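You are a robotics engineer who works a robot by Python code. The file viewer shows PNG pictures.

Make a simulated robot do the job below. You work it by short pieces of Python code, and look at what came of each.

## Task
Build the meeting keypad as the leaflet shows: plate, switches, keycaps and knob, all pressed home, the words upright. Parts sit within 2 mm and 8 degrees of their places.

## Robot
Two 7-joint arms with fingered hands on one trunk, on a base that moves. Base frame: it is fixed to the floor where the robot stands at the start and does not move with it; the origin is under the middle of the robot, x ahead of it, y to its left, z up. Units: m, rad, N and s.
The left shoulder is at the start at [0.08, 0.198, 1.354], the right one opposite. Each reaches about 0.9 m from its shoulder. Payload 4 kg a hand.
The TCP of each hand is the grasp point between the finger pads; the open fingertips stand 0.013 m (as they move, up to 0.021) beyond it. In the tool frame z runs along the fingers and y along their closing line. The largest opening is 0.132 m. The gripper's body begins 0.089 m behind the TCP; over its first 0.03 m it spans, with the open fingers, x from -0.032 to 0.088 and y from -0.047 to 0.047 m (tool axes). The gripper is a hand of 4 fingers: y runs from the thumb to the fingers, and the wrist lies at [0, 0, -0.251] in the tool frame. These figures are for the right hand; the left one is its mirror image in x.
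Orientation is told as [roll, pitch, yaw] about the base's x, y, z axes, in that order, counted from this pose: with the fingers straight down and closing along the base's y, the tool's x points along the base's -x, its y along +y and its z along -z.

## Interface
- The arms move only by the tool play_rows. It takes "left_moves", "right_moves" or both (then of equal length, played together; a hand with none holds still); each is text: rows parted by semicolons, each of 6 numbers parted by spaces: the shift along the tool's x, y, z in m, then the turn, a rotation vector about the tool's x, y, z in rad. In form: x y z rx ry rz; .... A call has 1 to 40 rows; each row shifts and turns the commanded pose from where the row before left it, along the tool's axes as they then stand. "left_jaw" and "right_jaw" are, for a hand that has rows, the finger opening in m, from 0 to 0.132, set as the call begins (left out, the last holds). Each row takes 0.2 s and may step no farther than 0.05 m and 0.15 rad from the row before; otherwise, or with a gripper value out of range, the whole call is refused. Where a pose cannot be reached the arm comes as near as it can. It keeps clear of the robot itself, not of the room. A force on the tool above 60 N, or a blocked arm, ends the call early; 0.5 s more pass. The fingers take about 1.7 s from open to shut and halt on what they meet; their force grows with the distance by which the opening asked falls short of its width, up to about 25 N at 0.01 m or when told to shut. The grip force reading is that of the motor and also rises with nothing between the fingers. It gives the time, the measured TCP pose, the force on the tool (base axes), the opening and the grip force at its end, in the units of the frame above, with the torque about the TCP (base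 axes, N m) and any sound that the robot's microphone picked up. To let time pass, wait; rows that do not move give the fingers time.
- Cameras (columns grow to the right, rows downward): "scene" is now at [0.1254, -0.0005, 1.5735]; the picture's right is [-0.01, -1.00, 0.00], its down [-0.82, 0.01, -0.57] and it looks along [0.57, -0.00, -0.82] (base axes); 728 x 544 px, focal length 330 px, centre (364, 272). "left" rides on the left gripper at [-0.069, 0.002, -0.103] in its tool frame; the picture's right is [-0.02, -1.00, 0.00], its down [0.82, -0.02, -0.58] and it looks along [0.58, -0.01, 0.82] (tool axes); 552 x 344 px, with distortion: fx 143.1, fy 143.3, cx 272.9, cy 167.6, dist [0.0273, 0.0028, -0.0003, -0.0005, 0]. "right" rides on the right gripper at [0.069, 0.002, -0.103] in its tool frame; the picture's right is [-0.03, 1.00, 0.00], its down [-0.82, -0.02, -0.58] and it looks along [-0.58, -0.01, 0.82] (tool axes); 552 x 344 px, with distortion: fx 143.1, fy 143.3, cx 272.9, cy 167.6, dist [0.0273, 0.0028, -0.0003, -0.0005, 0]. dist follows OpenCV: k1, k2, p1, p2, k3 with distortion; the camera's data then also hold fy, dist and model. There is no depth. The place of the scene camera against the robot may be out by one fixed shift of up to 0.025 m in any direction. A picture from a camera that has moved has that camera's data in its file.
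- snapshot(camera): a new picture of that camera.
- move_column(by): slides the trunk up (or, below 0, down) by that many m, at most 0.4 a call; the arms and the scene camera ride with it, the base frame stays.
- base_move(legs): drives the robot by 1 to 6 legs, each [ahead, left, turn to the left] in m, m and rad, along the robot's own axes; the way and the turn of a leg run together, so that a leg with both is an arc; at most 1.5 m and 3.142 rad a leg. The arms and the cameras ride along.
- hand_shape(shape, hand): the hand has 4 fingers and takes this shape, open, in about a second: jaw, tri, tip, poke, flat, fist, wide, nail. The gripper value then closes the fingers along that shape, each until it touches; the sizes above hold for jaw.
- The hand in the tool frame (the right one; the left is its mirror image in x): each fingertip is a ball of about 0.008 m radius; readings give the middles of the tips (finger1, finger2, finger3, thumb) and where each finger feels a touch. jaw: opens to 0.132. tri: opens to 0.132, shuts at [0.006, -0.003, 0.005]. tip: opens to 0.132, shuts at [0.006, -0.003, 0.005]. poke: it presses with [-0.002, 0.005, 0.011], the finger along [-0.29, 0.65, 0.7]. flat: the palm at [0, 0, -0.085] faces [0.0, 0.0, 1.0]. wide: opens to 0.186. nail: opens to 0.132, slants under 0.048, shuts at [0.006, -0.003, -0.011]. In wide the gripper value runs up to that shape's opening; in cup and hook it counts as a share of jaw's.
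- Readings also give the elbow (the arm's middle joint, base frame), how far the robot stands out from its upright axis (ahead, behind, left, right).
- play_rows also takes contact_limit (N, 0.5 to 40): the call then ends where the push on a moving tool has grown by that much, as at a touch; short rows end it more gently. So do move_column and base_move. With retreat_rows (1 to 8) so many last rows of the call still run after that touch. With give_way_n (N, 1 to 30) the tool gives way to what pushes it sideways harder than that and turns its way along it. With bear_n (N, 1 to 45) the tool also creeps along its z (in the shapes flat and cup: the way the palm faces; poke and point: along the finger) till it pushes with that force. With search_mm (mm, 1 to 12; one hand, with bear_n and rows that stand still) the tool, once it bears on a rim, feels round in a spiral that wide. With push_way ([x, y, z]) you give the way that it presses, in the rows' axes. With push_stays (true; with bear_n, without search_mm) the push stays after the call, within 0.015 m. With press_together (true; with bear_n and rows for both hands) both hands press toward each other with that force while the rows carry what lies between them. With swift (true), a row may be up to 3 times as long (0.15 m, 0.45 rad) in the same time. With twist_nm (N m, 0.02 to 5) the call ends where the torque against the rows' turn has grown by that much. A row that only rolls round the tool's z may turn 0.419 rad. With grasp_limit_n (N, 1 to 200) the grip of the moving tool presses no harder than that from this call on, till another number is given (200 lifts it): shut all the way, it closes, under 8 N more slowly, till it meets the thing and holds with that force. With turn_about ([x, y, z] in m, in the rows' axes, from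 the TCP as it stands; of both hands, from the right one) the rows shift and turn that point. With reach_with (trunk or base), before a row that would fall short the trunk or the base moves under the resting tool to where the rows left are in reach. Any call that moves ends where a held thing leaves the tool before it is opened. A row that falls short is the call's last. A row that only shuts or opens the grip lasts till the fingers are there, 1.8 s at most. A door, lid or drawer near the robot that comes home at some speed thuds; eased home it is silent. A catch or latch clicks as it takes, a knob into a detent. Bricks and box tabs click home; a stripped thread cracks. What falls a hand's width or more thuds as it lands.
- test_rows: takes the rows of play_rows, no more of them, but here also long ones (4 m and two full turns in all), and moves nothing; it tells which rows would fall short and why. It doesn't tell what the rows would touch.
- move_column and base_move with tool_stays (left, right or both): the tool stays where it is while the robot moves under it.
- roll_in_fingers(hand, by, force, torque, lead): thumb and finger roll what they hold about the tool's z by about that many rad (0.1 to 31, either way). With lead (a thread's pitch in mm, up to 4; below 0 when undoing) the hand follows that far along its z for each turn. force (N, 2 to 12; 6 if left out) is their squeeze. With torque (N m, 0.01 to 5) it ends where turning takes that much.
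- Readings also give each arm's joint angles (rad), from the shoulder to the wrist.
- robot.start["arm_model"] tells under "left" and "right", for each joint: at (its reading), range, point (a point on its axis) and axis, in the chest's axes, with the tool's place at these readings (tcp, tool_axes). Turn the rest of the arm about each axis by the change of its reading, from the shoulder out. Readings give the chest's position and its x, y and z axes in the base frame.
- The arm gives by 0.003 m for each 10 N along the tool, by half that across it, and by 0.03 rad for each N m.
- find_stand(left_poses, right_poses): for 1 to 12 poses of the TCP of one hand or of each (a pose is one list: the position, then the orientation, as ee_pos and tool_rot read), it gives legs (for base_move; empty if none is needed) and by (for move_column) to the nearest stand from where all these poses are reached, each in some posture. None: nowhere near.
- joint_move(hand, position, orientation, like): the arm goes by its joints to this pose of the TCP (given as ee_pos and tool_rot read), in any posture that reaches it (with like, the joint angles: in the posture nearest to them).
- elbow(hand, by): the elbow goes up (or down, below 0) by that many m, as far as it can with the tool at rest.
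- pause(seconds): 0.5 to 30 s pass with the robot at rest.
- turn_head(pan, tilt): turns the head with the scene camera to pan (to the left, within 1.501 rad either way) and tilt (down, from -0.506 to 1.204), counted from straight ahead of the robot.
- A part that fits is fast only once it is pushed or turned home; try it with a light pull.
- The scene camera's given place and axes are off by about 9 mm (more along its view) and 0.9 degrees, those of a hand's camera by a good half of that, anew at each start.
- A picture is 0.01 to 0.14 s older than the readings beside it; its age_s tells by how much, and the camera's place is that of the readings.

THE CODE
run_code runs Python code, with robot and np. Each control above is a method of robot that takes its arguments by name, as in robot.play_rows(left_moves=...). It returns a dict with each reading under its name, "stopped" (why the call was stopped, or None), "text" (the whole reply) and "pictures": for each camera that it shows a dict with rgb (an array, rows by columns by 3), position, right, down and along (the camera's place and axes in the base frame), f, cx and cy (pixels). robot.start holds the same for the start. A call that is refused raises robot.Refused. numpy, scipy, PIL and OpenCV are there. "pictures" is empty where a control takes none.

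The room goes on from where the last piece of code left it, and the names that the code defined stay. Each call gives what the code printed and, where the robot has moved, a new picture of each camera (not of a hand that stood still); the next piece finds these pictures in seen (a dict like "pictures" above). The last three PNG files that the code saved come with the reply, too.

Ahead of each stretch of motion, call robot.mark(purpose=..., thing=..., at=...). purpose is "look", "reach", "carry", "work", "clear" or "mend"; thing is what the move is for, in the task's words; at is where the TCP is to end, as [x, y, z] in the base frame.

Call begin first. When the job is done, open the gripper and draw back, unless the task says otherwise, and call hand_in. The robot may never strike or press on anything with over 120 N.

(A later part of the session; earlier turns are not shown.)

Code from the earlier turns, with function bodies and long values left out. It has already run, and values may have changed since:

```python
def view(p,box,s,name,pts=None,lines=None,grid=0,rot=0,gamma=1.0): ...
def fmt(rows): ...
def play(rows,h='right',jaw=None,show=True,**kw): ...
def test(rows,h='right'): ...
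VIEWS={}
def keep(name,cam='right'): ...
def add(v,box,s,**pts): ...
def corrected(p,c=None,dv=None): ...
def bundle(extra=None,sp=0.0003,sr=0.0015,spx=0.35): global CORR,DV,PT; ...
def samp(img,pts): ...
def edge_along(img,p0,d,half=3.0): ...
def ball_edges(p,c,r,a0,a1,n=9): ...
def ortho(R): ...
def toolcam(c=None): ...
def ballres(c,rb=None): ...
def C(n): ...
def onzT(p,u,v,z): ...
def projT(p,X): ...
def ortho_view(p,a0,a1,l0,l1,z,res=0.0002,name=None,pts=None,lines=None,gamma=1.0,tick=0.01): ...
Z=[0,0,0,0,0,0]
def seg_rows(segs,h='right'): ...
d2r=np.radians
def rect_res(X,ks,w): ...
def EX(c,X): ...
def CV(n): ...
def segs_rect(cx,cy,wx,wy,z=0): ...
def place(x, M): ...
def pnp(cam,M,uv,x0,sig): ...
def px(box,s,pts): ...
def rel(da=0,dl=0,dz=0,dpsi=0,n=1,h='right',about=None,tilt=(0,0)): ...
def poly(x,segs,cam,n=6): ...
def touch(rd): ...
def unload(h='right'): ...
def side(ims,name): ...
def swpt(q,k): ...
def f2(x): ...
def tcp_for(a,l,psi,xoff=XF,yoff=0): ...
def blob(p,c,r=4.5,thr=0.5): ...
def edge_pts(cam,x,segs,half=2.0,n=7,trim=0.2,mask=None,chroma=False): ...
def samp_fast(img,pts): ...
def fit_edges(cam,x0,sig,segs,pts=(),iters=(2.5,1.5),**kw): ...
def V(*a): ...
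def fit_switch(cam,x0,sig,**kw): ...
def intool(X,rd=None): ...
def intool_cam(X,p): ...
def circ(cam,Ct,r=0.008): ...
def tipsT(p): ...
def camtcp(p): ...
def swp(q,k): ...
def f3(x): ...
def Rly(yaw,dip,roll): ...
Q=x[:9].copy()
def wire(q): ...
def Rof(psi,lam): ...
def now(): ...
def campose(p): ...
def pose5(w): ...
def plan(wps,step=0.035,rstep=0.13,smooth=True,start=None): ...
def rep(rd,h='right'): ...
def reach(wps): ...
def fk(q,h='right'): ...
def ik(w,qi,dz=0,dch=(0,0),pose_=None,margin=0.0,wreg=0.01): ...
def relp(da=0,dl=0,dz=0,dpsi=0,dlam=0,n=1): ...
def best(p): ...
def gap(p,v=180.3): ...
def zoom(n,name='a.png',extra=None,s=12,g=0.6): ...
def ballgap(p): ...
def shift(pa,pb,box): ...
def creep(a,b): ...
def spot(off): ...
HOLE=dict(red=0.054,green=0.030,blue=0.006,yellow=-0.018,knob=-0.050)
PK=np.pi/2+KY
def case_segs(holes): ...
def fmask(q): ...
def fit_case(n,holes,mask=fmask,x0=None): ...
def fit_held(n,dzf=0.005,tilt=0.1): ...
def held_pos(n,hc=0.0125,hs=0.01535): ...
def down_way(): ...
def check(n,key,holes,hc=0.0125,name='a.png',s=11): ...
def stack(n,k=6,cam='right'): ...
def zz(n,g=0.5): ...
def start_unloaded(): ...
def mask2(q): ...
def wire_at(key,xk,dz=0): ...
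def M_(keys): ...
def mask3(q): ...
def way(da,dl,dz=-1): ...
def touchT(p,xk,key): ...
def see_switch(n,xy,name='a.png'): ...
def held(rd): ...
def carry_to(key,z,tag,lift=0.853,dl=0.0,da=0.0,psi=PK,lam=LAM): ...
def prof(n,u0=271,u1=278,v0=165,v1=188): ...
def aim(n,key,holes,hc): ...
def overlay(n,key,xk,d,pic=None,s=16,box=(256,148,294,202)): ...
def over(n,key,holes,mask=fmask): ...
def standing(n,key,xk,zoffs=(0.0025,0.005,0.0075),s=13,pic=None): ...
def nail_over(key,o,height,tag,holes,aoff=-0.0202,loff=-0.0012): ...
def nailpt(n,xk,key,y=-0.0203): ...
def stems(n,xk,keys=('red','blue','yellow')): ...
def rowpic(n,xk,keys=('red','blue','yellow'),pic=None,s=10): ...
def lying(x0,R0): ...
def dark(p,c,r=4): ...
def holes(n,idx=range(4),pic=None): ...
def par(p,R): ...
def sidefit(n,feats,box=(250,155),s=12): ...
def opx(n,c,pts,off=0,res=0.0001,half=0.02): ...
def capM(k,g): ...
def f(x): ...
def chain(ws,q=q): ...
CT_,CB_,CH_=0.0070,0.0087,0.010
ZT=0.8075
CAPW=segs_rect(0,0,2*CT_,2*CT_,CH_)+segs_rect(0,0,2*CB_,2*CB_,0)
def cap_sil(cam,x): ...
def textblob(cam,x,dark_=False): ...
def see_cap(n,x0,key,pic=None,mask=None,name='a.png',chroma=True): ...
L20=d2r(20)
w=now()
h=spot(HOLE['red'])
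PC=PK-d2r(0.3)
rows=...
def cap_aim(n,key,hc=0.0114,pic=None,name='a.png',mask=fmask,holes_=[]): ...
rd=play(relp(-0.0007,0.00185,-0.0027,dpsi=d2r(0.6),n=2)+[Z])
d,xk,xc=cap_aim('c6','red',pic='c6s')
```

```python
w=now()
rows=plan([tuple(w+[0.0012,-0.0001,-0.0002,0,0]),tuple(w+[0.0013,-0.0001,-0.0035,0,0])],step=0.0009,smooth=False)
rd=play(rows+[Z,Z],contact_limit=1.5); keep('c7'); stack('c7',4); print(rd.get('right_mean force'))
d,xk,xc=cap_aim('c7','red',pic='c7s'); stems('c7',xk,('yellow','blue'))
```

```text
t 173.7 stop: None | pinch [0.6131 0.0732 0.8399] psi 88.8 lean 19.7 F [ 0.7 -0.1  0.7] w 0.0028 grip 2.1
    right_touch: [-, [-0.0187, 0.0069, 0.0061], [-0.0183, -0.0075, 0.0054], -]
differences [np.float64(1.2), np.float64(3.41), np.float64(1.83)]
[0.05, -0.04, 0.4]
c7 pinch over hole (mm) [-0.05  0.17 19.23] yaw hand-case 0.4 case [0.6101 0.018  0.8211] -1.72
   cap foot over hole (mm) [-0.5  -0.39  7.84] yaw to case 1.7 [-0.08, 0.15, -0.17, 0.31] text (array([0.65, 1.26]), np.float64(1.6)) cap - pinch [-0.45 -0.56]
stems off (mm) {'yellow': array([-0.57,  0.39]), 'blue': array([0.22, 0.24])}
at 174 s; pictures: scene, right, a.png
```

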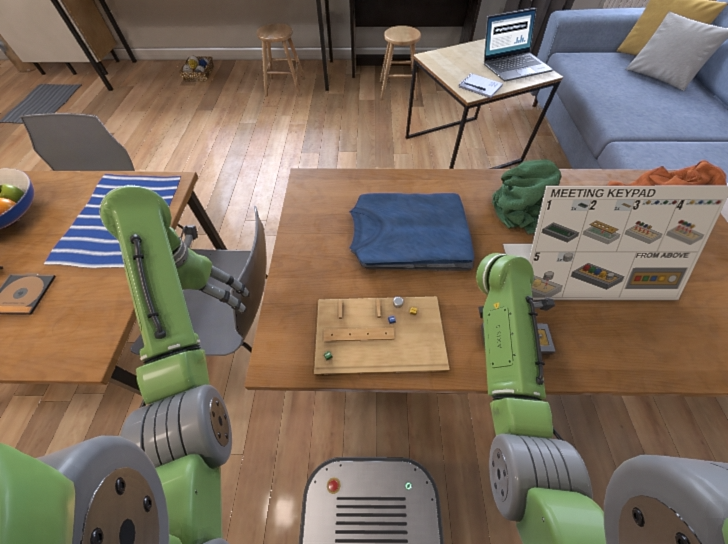

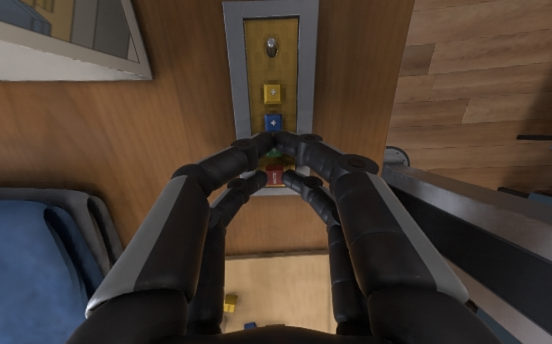

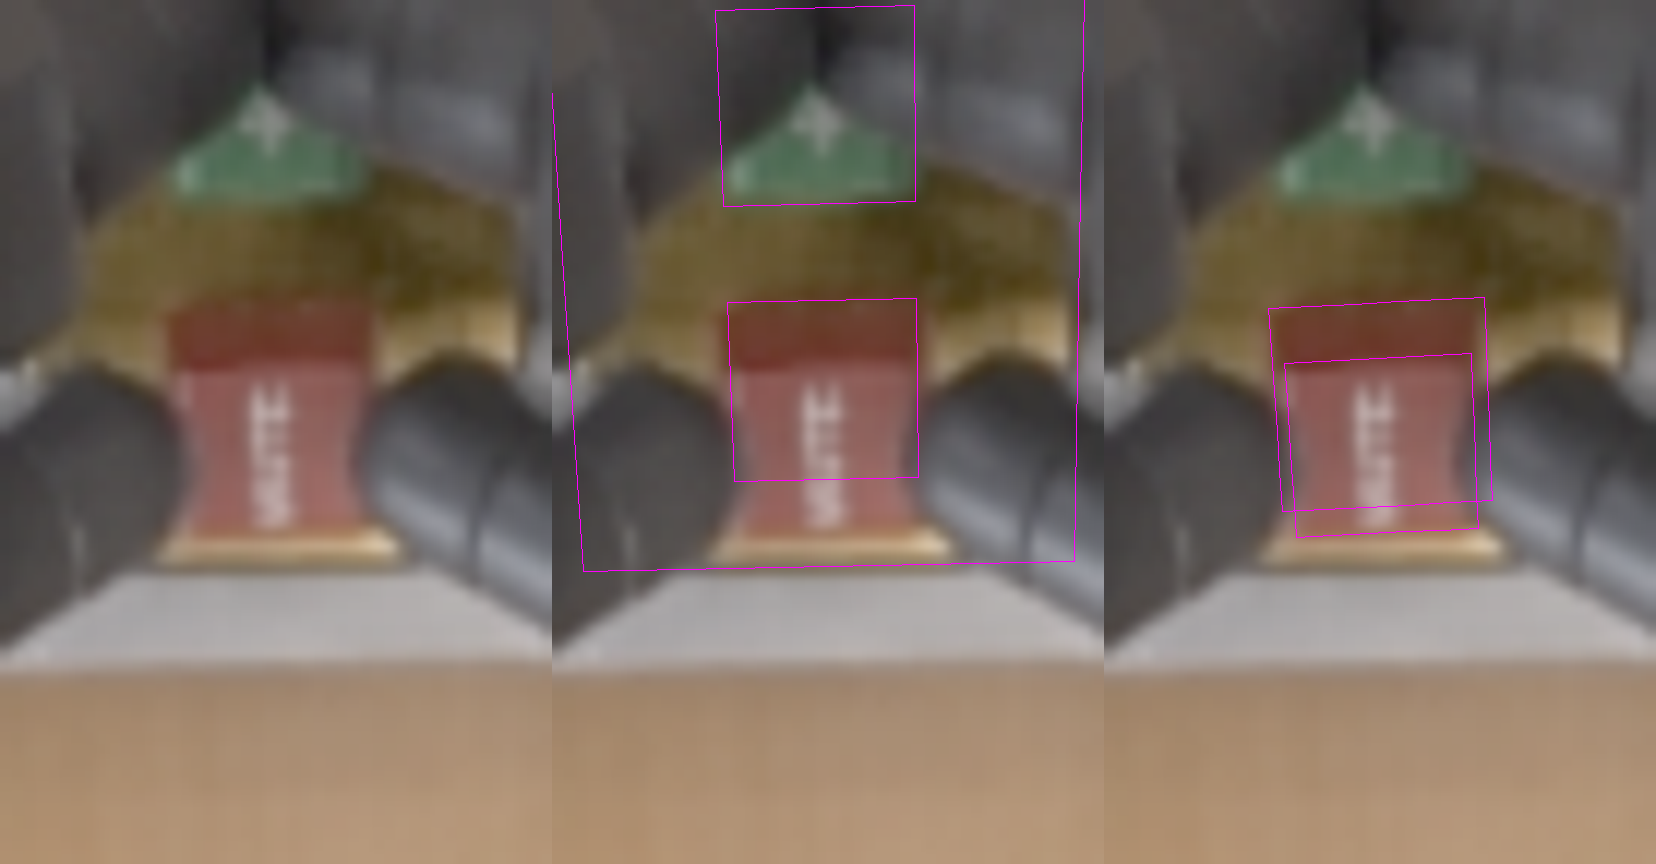

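```python
rd=play(relp(0,0,-0.003,n=4)+[Z,Z],contact_limit=1.6); keep('c8'); stack('c8',4); print(rd.get('right_mean force'))
d,xk,xc=cap_aim('c8','red',pic='c8s'); stems('c8',xk,('yellow','blue')); print(shift(VIEWS['c7s'],VIEWS['c8s'],(270,171,280,184)))
```

```text
t 175.1 stop: stopped in row 4 (right hand): the force on the tool changed by as much as was asked; the commanded pose now lies on the row's line, as far along as the tool got | pinch [0.6146 0.0749 0.8394] psi 88.7 lean 19.7 F [-0.8 -0.9  0.6] w 0.0033 grip 2.0
    right_touch: [-, [-0.0196, 0.0069, 0.0057], [-0.0189, -0.0067, 0.005], -]
    heard: snap
differences [np.float64(2.61), np.float64(12.69), np.float64(4.55)]
None
c8 pinch over hole (mm) [-0.08  0.47 18.14] yaw hand-case 0.3 case [0.6125 0.0201 0.8212] -1.56
   cap foot over hole (mm) [-0.77 -0.39  6.73] yaw to case 1.9 [0.0, 0.17, None, 0.39] text (array([0.79, 1.46]), np.float64(2.4)) cap - pinch [-0.68 -0.86]
stems off (mm) {'yellow': array([-0.27,  0.03]), 'blue': array([-0.12,  0.34])}
[ 0.11 -0.09]
at 175 s; pictures: scene, a.png
```

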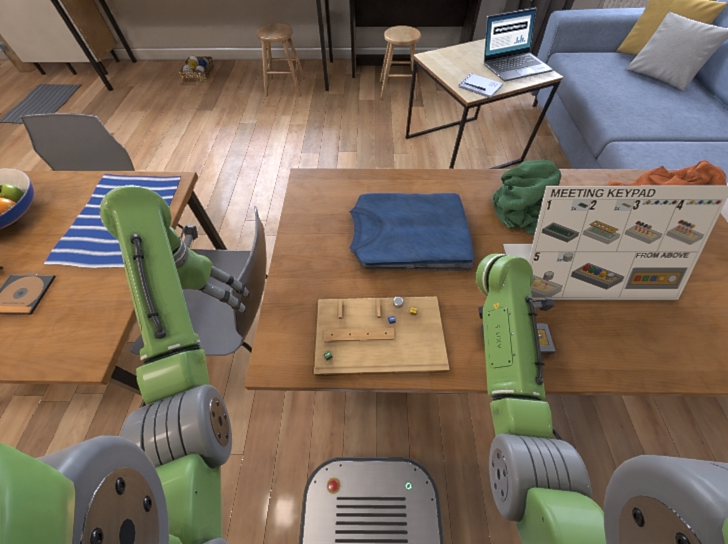

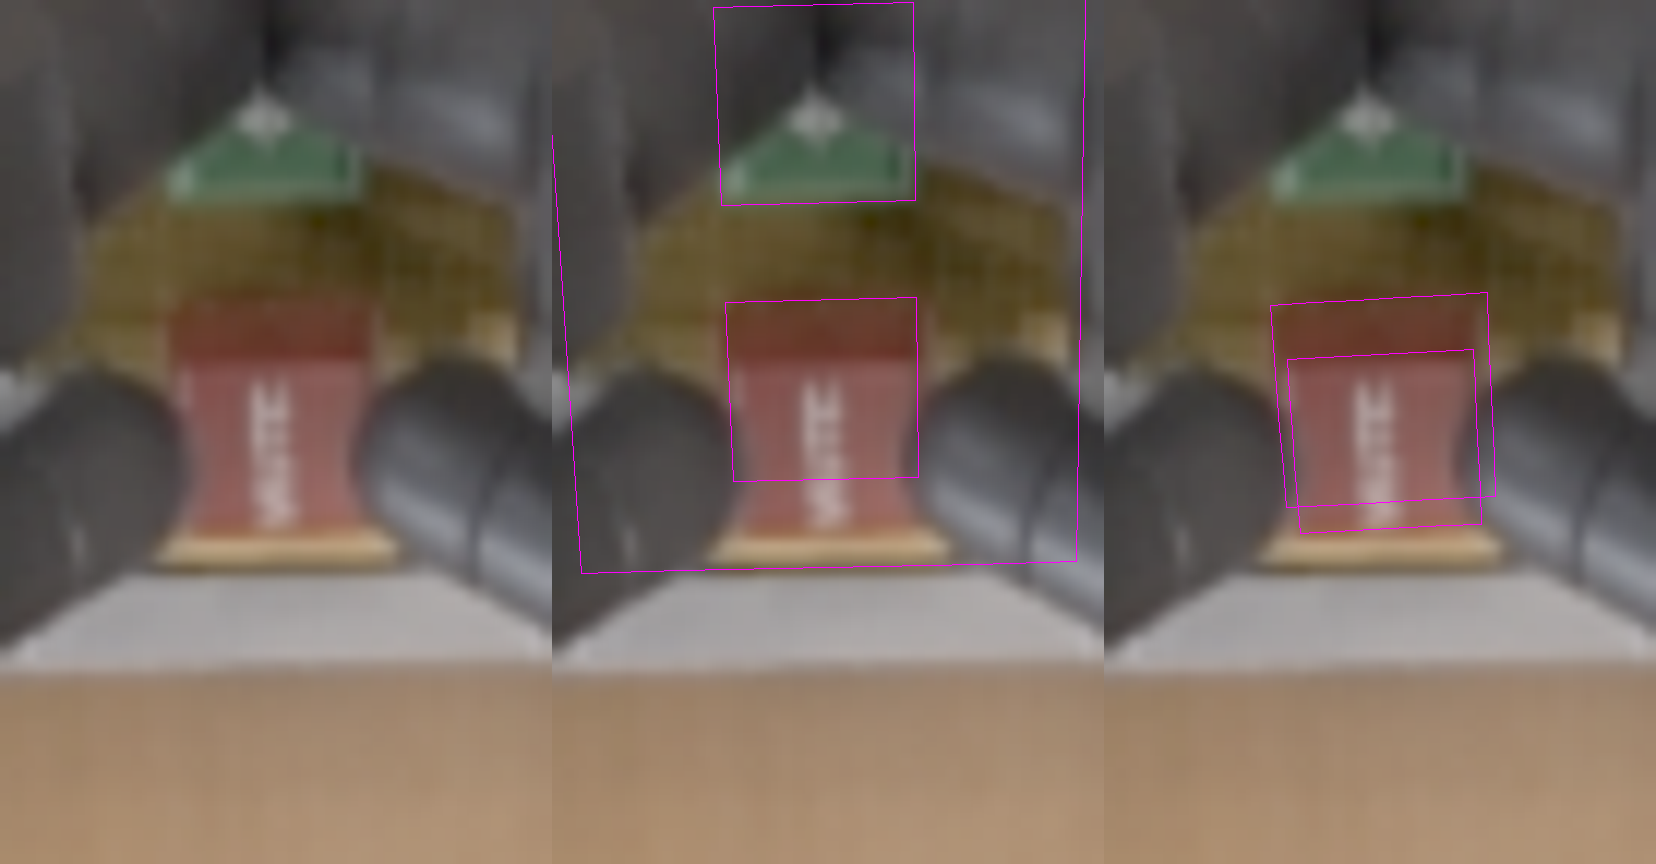

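```python
w=now(); robot.mark(purpose='work',thing='red keycap MUTE',at=pose5(w)[0].tolist())
rd=play([Z]*6,jaw=0.0,grasp_limit_n=7,bear_n=8,push_way=way(-0.17,-0.05)); keep('c9'); stack('c9',4); print(rd.get('right_mean force'))
d,xk,xc=cap_aim('c9','red',pic='c9s'); stems('c9',xk,('yellow','blue')); print(shift(VIEWS['c8s'],VIEWS['c9s'],(270,171,280,184)))
```

```text
t 176.4 stop: None | pinch [0.6128 0.0727 0.8374] psi 88.7 lean 19.6 F [-0.4 -1.2  8.4] w 0.0015 grip 6.9
    right_touch: [-, [-0.019, 0.0082, 0.0052], [-0.0182, -0.007, 0.0061], -]
differences [np.float64(8.37), np.float64(1.5), np.float64(1.74)]
[-0.32, -0.5, 6.22]
c9 pinch over hole (mm) [ 0.08  0.41 16.77] yaw hand-case 0.3 case [0.6117 0.0183 0.8212] -1.71
   cap foot over hole (mm) [-0.24  0.22  5.37] yaw to case 2.1 [-0.19, 0.51, -0.27, 1.01] text (array([0.27, 1.49]), np.float64(4.3)) cap - pinch [-0.32 -0.19]
stems off (mm) {'yellow': array([-0.37,  0.1 ]), 'blue': array([-0.2 ,  0.17])}
[0.14 0.34]
at 176 s; pictures: scene, a.png
```

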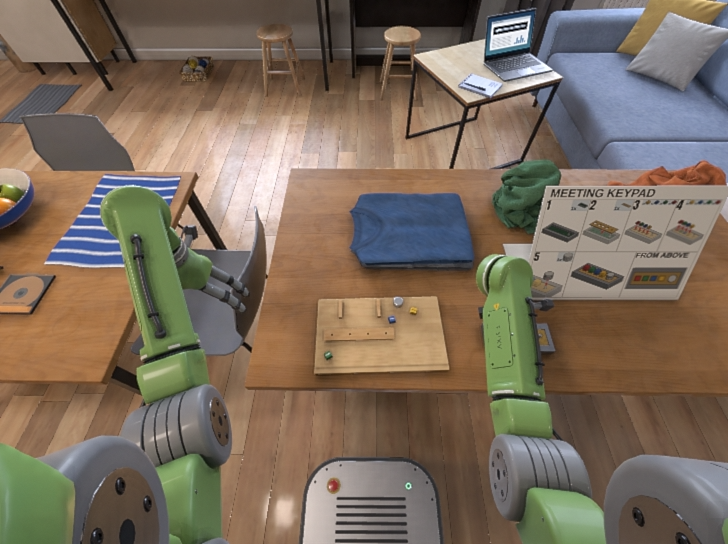

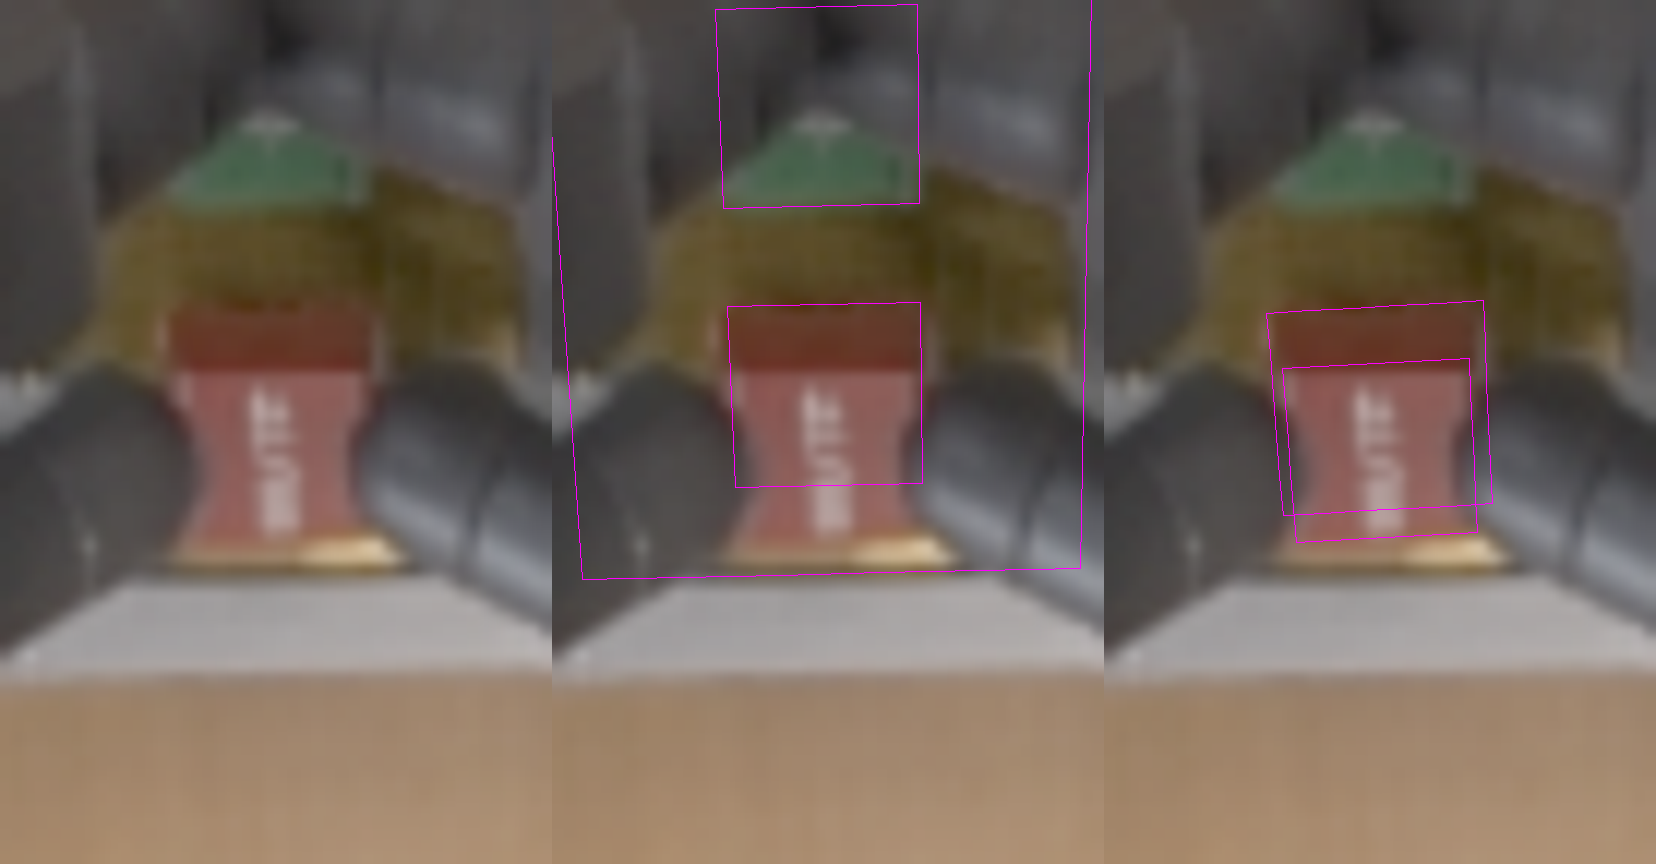

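```python
rd=play(relp(0.0007,0.0002,0.0072,n=2)+[Z,Z]); keep('c10'); print(rd.get('right_mean force'))
o,xk,w_=over('c10','red',[],fmask)
if rd['right_force'][2]<-0.8 or rd['right_mean force'][2]<-0.8:
    w=now(); robot.mark(purpose='clear',thing='red keycap MUTE',at=pose5(w+[0,0,0.012,0,0])[0].tolist())
    rd=play(relp(0,0,-0.0008)+[Z],jaw=0.023); keep('c11'); stack('c11',4)
    d,xk,xc=cap_aim('c11','red',hc=0.0119,pic='c11s',mask=mask3); stems('c11',xk,('yellow','blue','green'))
```

```text
t 177.3 stop: None | pinch [0.6127 0.0732 0.8417] psi 88.7 lean 19.7 F [ 0.7 -0.3 -2.9] w 0.0009 grip 7.1
    right_touch: [-, [-0.0186, 0.0071, 0.0073], [-0.019, -0.0075, 0.007], -]
[-0.03, -0.22, -1.6]
c10 pinch over hole (mm) [-0.14  0.34 18.97] yaw hand-case 0.2 case [0.6123 0.0194 0.8206] -1.50
t 178.5 stop: None | pinch [0.613  0.0733 0.842 ] psi 88.7 lean 19.7 F [ 0.1 -1.   1.1] w 0.0224 grip 0.1
differences [np.float64(1.01), np.float64(2.83), np.float64(4.99)]
c11 pinch over hole (mm) [ 0.04  0.53 19.5 ] yaw hand-case 0.3 case [0.6123 0.0193 0.8204] -1.65
   cap foot over hole (mm) [-0.15  2.98  7.63] yaw to case 0.3 [0.04, 0.06, 0.03, 0.05] text (array([-0.2 , -0.13]), np.float64(6.7)) cap - pinch [-0.19  2.45]
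stems off (mm) {'yellow': array([-0.4 ,  0.41]), 'blue': array([-0.07,  0.27]), 'green': array([0.42, 0.13])}
at 179 s; pictures: scene, right, a.png
```

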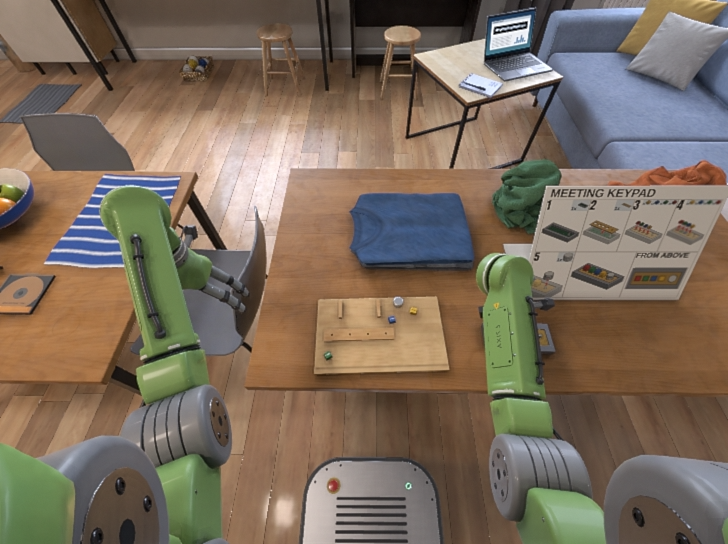

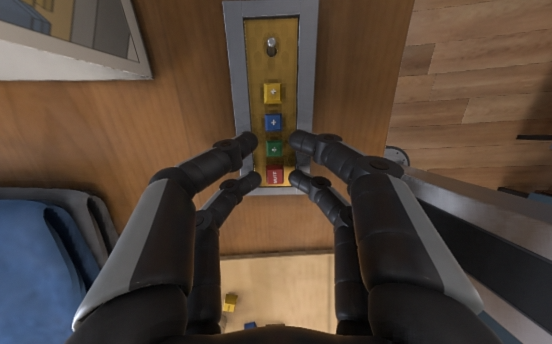

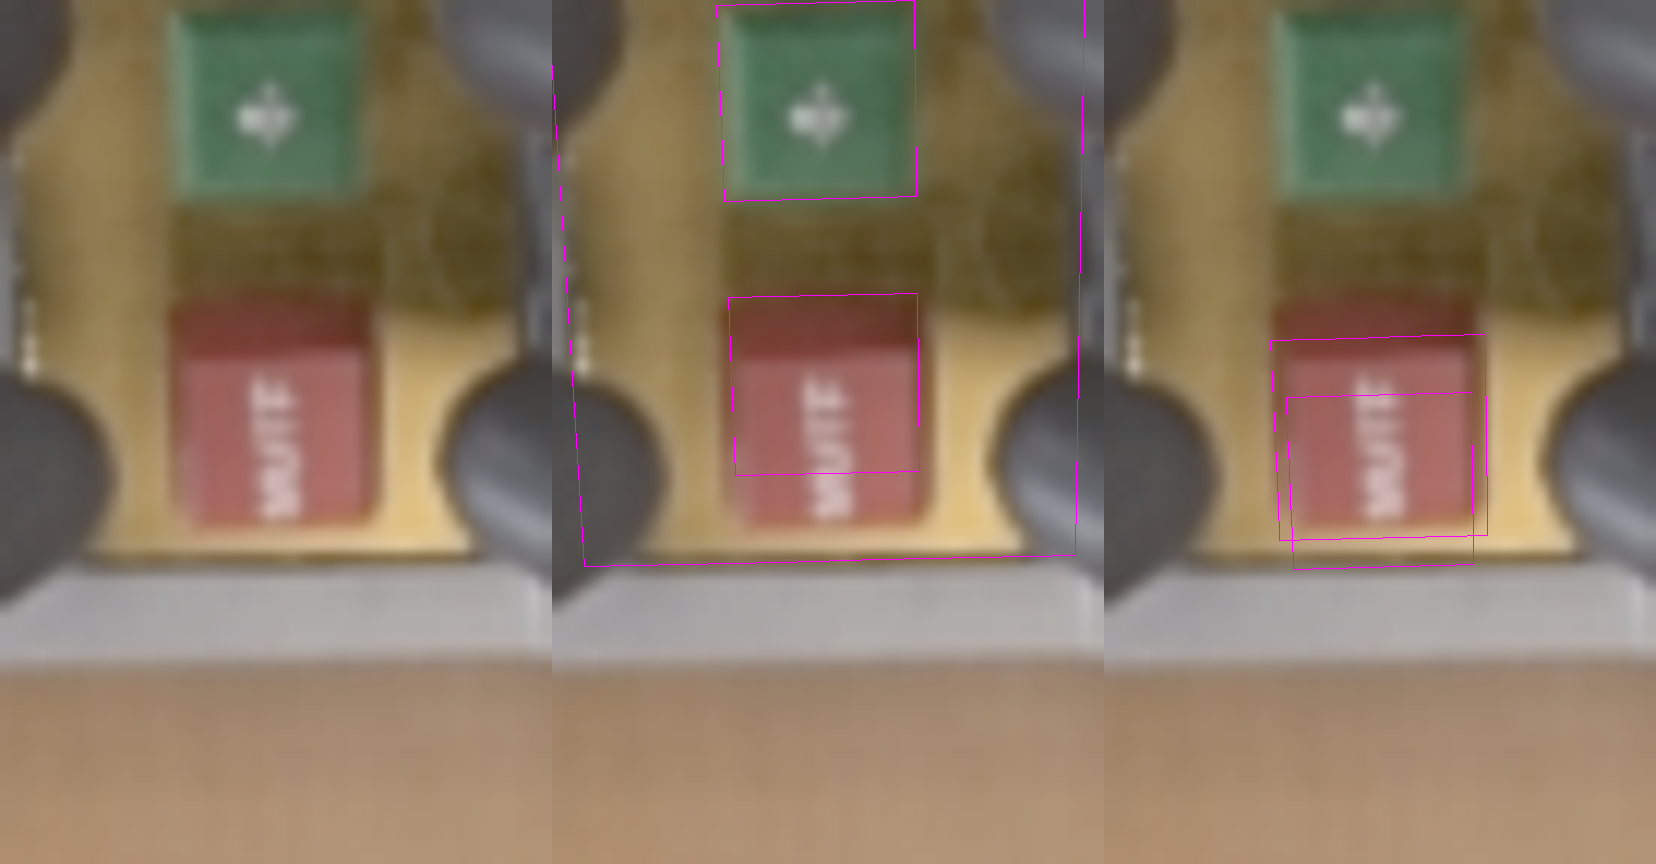

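```python
ZC=0.0066
def cap_check(n,xk,keys,pic=None,name='a.png',zc=None,mask=None):
    cam=dict(C(n)); cam['rgb']=VIEWS[pic or n]['rgb']; ims=[]; zc=zc or ZC
    for k in keys:
        t=place(xk,V(0,HOLE[k],zc))[0]; x0=np.r_[t,xk[3],0,0]
        x,E,res=fit_edges(cam,x0,[.003,.003,.0001,.08,.0005,.0005],CAPW[:4],iters=(1.5,1.0),n=11,trim=0.12,mask=mask)
        print(k,'top off (mm)',np.round((x[:2]-t[:2])*1000,2),'yaw %.1f'%np.degrees(x[3]-xk[3]),res,'text',textblob(cam,x0,k=='yellow'))
        for L in (None,[place(x0,np.array(s_)) for s_ in CAPW[:4]]):
            ims.append(ortho_view(cam,t[0]-0.014,t[0]+0.014,t[1]-0.014,t[1]+0.014,t[2]+CH_,res=0.00007 if len(keys)<3 else 0.00012,gamma=0.6,lines=L,tick=0))
    side(ims,name)
cap_check('c11',xk,['red'],'c11s')
xg,_=see_cap('g1',[0.568,0.482,ZT,d2r(30),0,0],'green',name='b.png')
xg2,_=see_cap('g8',[0.568,0.482,ZT,d2r(30),0,0],'green',name=None)
```

```text
red top off (mm) [0.7  0.45] yaw 1.4 [0.04, -0.34, 0.04, -0.33] text (array([-0.23,  1.5 ]), np.float64(5.0))
g1 cap [0.5686 0.4846 0.8075] yaw 29.6 [0.51, 0.01, 0.58, 0.01] text (array([-0.07, -0.65]), np.float64(2.6)) | cap - pinch (mm) [-51.79 -35.84 -49.23] psi 92.1 z cam/best 0.8567 0.8569
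g8 cap [0.567  0.4832 0.8075] yaw 29.0 [0.46, -0.06, 0.69, 0.02] text (array([ 0.05, -1.  ]), np.float64(2.0)) | cap - pinch (mm) [-51.16 -30.71 -36.02] psi 92.0 z cam/best 0.8435 0.8440
at 179 s; pictures: a.png, b.png
```

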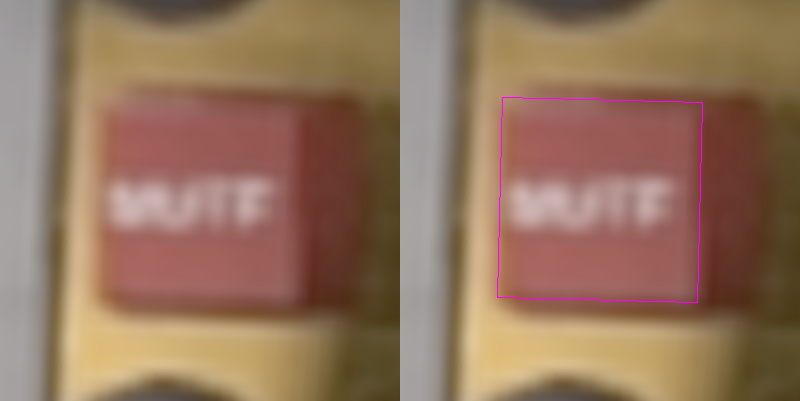

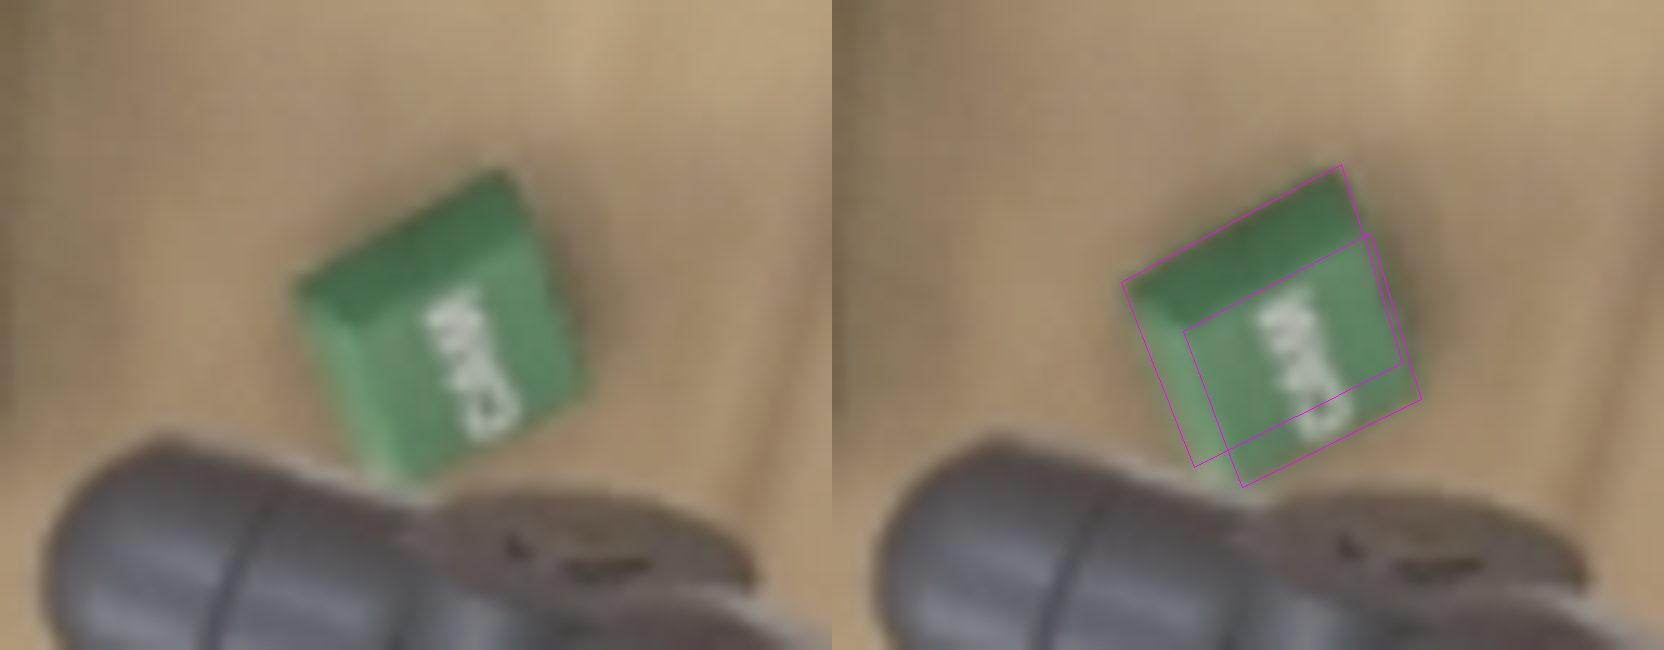

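```python
def go_cap(key,x,tag,lam=L20,via=(),z=0.835):
    w=now(); ps=x[3]+np.pi/2
    wps=[(w[0],w[1]+0.001,w[2]+0.014,w[3],w[4]),(w[0],w[1]+0.035,0.864,w[3]+(ps-w[3])*0.1,w[4]),*via,(x[0],x[1]-0.035,0.856,ps,lam),(x[0],x[1]-0.003,z+0.007,ps,lam),(x[0],x[1],z,ps,lam)]
    rows=plan(wps,step=0.034); t=robot.test_rows(right_moves=fmt(rows))['text'].split('\n')[0]; print(len(rows),t)
    if 'every row' not in t: return None,None
    robot.mark(purpose='reach',thing=key+' keycap',at=pose5((x[0],x[1],0.819,ps,lam))[0].tolist())
    rd=play(rows+[Z]); keep(tag); stack(tag,4); return see_cap(tag,x,key,pic=tag+'s')
xg=(xg+xg2)/2
xg,wc=go_cap('green',xg,'d1'); holes('d1',[0,1,2],pic='d1s');
```

```text
14 every row is in reach
t 182.6 stop: None | pinch [0.5694 0.4836 0.8329] psi 119.3 lean 20.0 F [0.  0.3 0. ] w 0.0224 grip 0.0
differences [np.float64(2.71), np.float64(1.17), np.float64(2.64)]
d1 cap [0.5685 0.4834 0.8074] yaw 30.1 [0.48, 0.47, 0.43, 0.56] text (array([-0.25, -0.27]), np.float64(0.4)) | cap - pinch (mm) [  0.77  -0.4  -25.61] psi 119.2 z cam/best 0.8330 0.8330
d1 1 [268.7  39.8] [0.6234 0.3863]
d1 2 [247.5  95.5] [0.6222 0.4316]
at 183 s; pictures: scene, right, a.png
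```

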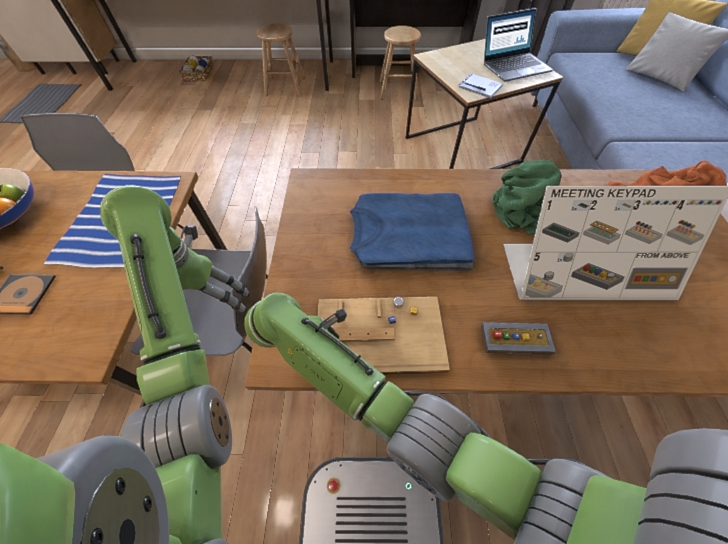

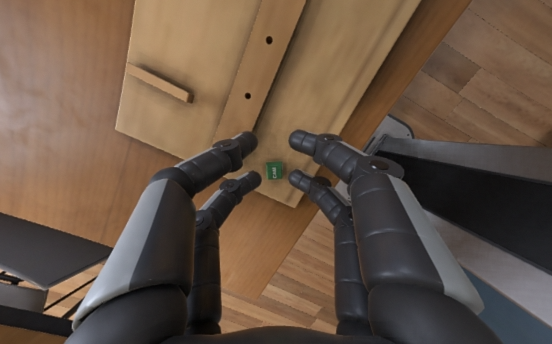

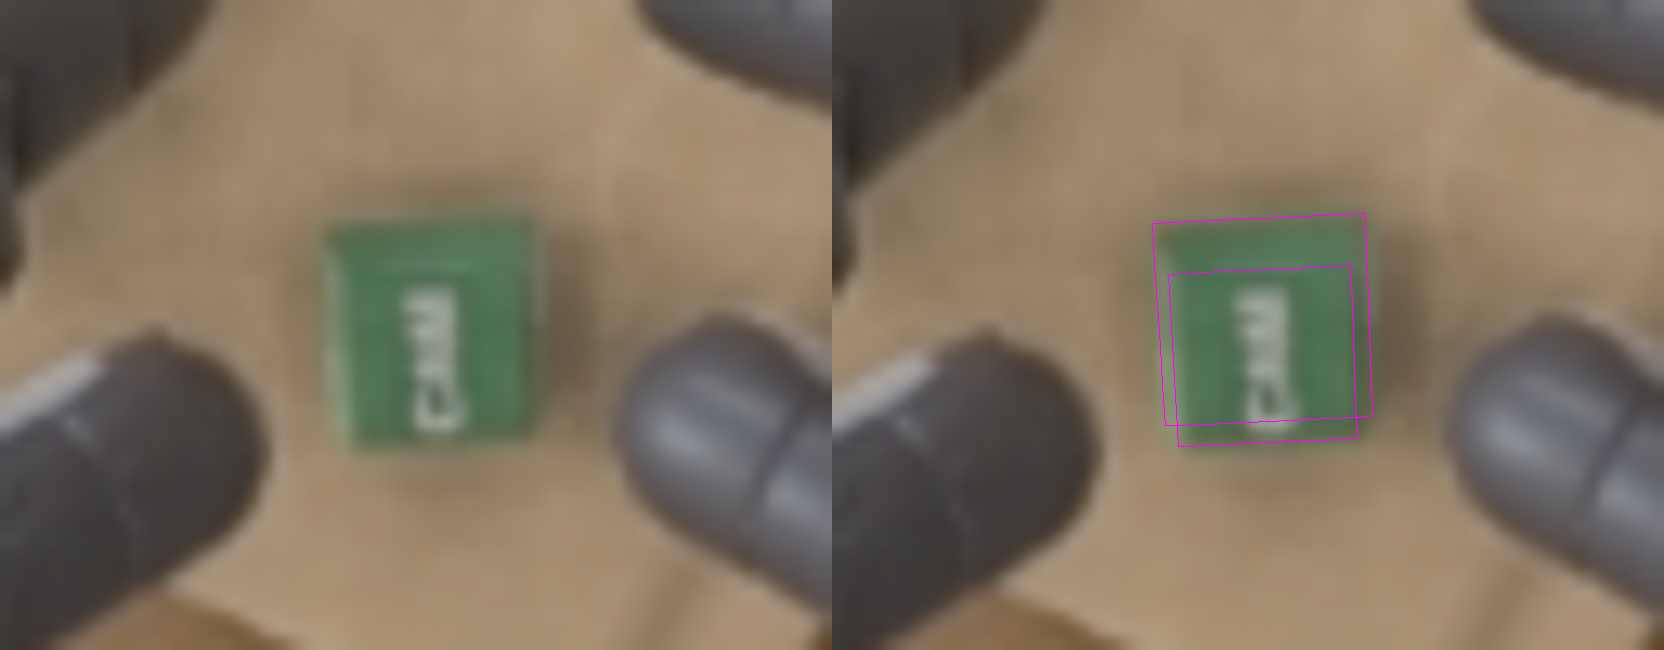

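```python
def down_to_cap(key,x,wc,tag,bias=(0,0)):
    w=now(); zb=best(VIEWS[tag[0]+'1'])[2]; d=x[:2]-wc[:2]+bias; dps=np.clip(x[3]+np.pi/2-wc[3],-0.1,0.1)*0.7; dz=0.8188-zb
    rows=plan([tuple(w+[d[0],d[1],dz*0.35,dps,0]),tuple(w+[d[0],d[1],dz+0.003,dps,0])],step=0.005,smooth=False)
    R_=Rof(w[3],w[4]); rows+=[np.r_[R_.T@V(0,0,-0.0012),0,0,0]]*3
    rd=play(rows+[Z,Z],contact_limit=2.2); keep(tag); stack(tag,3); print(rd.get('right_mean force'))
    return see_cap(tag,x,key,pic=tag+'s')
xg,wc=down_to_cap('green',xg,wc,'d2')
```

```text
t 184.4 stop: None | pinch [0.5696 0.483  0.8189] psi 119.6 lean 20.0 F [-0. -1.  0.] w 0.0224 grip 0.1
    right_touch: [-, [-0.0232, 0.0186, 0.014], -, -]
differences [np.float64(12.21), np.float64(8.57)]
[0.04, -0.09, 0.37]
d2 cap [0.5679 0.4817 0.8074] yaw 32.1 [0.26, 0.43, 0.25, 0.31] text (array([-0.12, -1.36]), np.float64(2.0)) | cap - pinch (mm) [ -1.22  -0.14 -11.06] psi 119.8 z cam/best 0.8185 0.8187
at 184 s; pictures: scene, right, a.png
```

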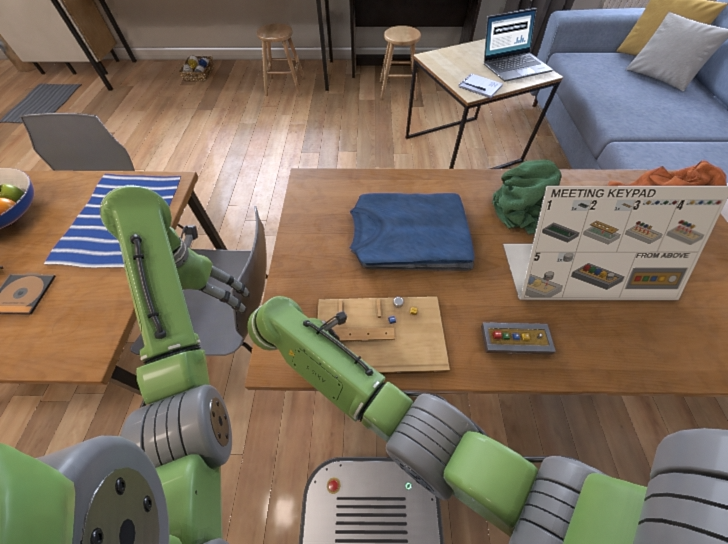

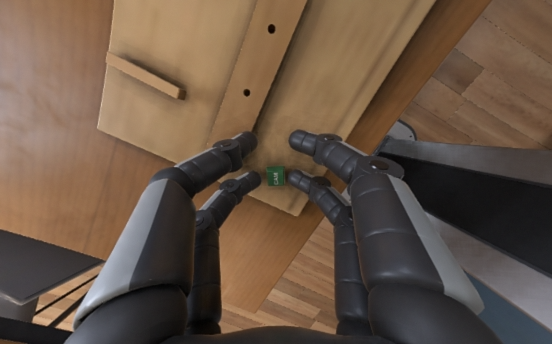

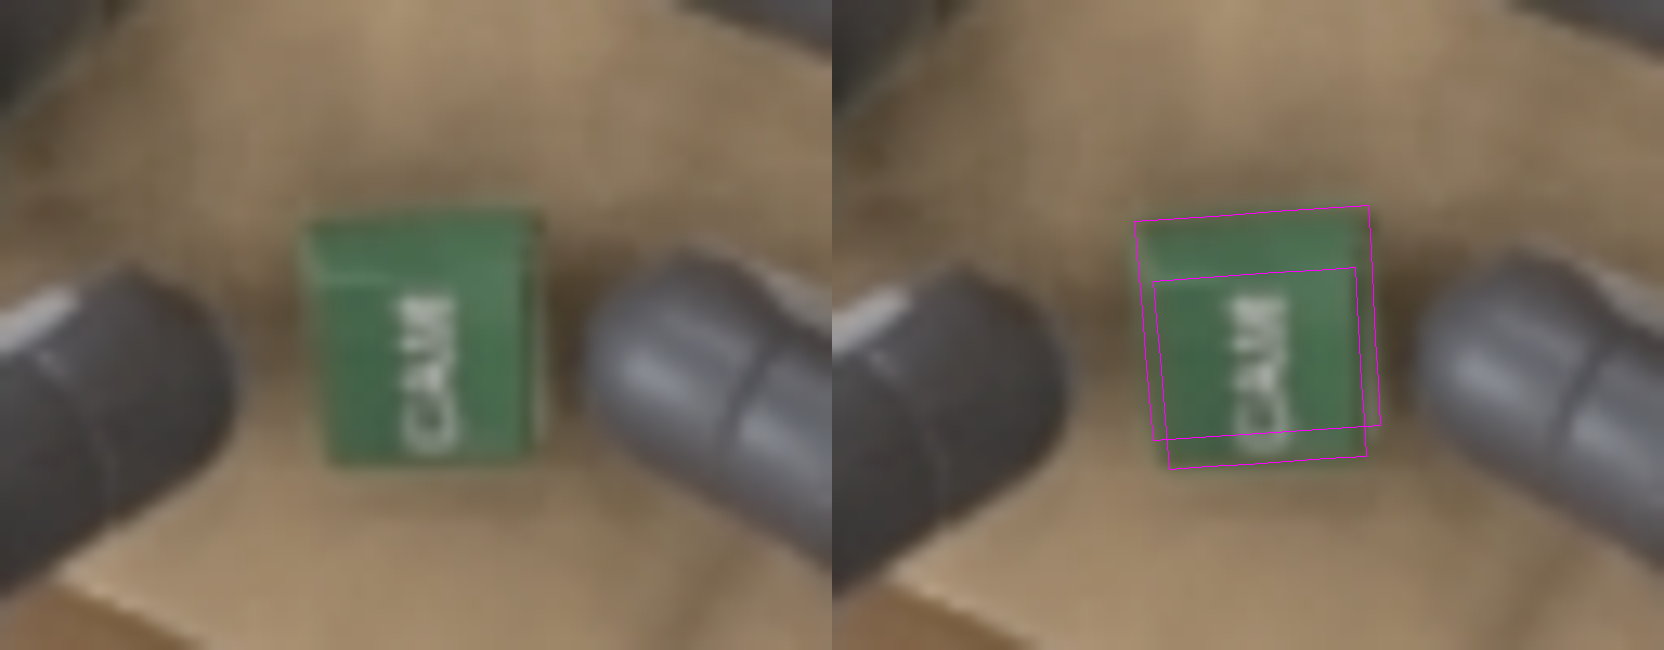

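```python
def pinch_cap(key,d,t,word):
    rd=play(relp(d[0],d[1],0.0007)+[Z],jaw=0.0,grasp_limit_n=2.0); keep(t+'3'); print(rd['right_fingertips'])
    if held(rd):
        robot.mark(purpose='carry',thing=key+' keycap '+word,at=pose5((*spot(HOLE[key]),0.8395,PK,L20))[0].tolist())
        rd=play(relp(0,0,0.005)+[Z]); keep(t+'4'); stack(t+'4',4); print(rd['right_fingertips'])
        w=par(*campose(VIEWS[t+'4']))
        return see_cap(t+'4',[w[0],w[1],w[2]-0.0114,w[3]-np.pi/2,0,0],key,pic=t+'4s',mask=lambda q: not(171<q[1]<184 and abs(q[0]-274.5)>5.5))
xh,wh=pinch_cap('green',(-0.0008,-0.0003),'d','CAM')
```

```text
t 185.3 stop: None | pinch [0.5677 0.4835 0.8185] psi 119.6 lean 20.0 F [0.7 0.3 1.4] w 0.0028 grip 0.1
    right_touch: [-, [-0.0194, 0.0076, 0.0088], [-0.019, -0.008, 0.0068], -]
[[0.0179, 0.0097, 0.0049], [-0.0176, 0.0129, 0.0057], [-0.0182, -0.0143, 0.0058], [0.0183, -0.0078, 0.0055]]
t 186.1 stop: None | pinch [0.5703 0.4842 0.8238] psi 119.6 lean 20.0 F [-0.1 -0.4  0.5] w 0.0 grip 2.3
    right_touch: [-, [-0.019, 0.0062, 0.0075], [-0.0187, -0.0087, 0.0069], -]
differences [np.float64(1.68), np.float64(6.22), np.float64(2.02)]
[[0.017, 0.0084, 0.0043], [-0.0176, 0.0126, 0.0061], [-0.0182, -0.0143, 0.0058], [0.0183, -0.0053, 0.004]]
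d4 cap [0.5713 0.483  0.8119] yaw 33.2 [0.39, 0.42, 0.52, 0.41] text (array([-0.12, -0.89]), np.float64(-4.7)) | cap - pinch (mm) [  1.47  -0.11 -11.43] psi 119.8 z cam/best 0.8234 0.8236
at 186 s; pictures: scene, right, a.png
```

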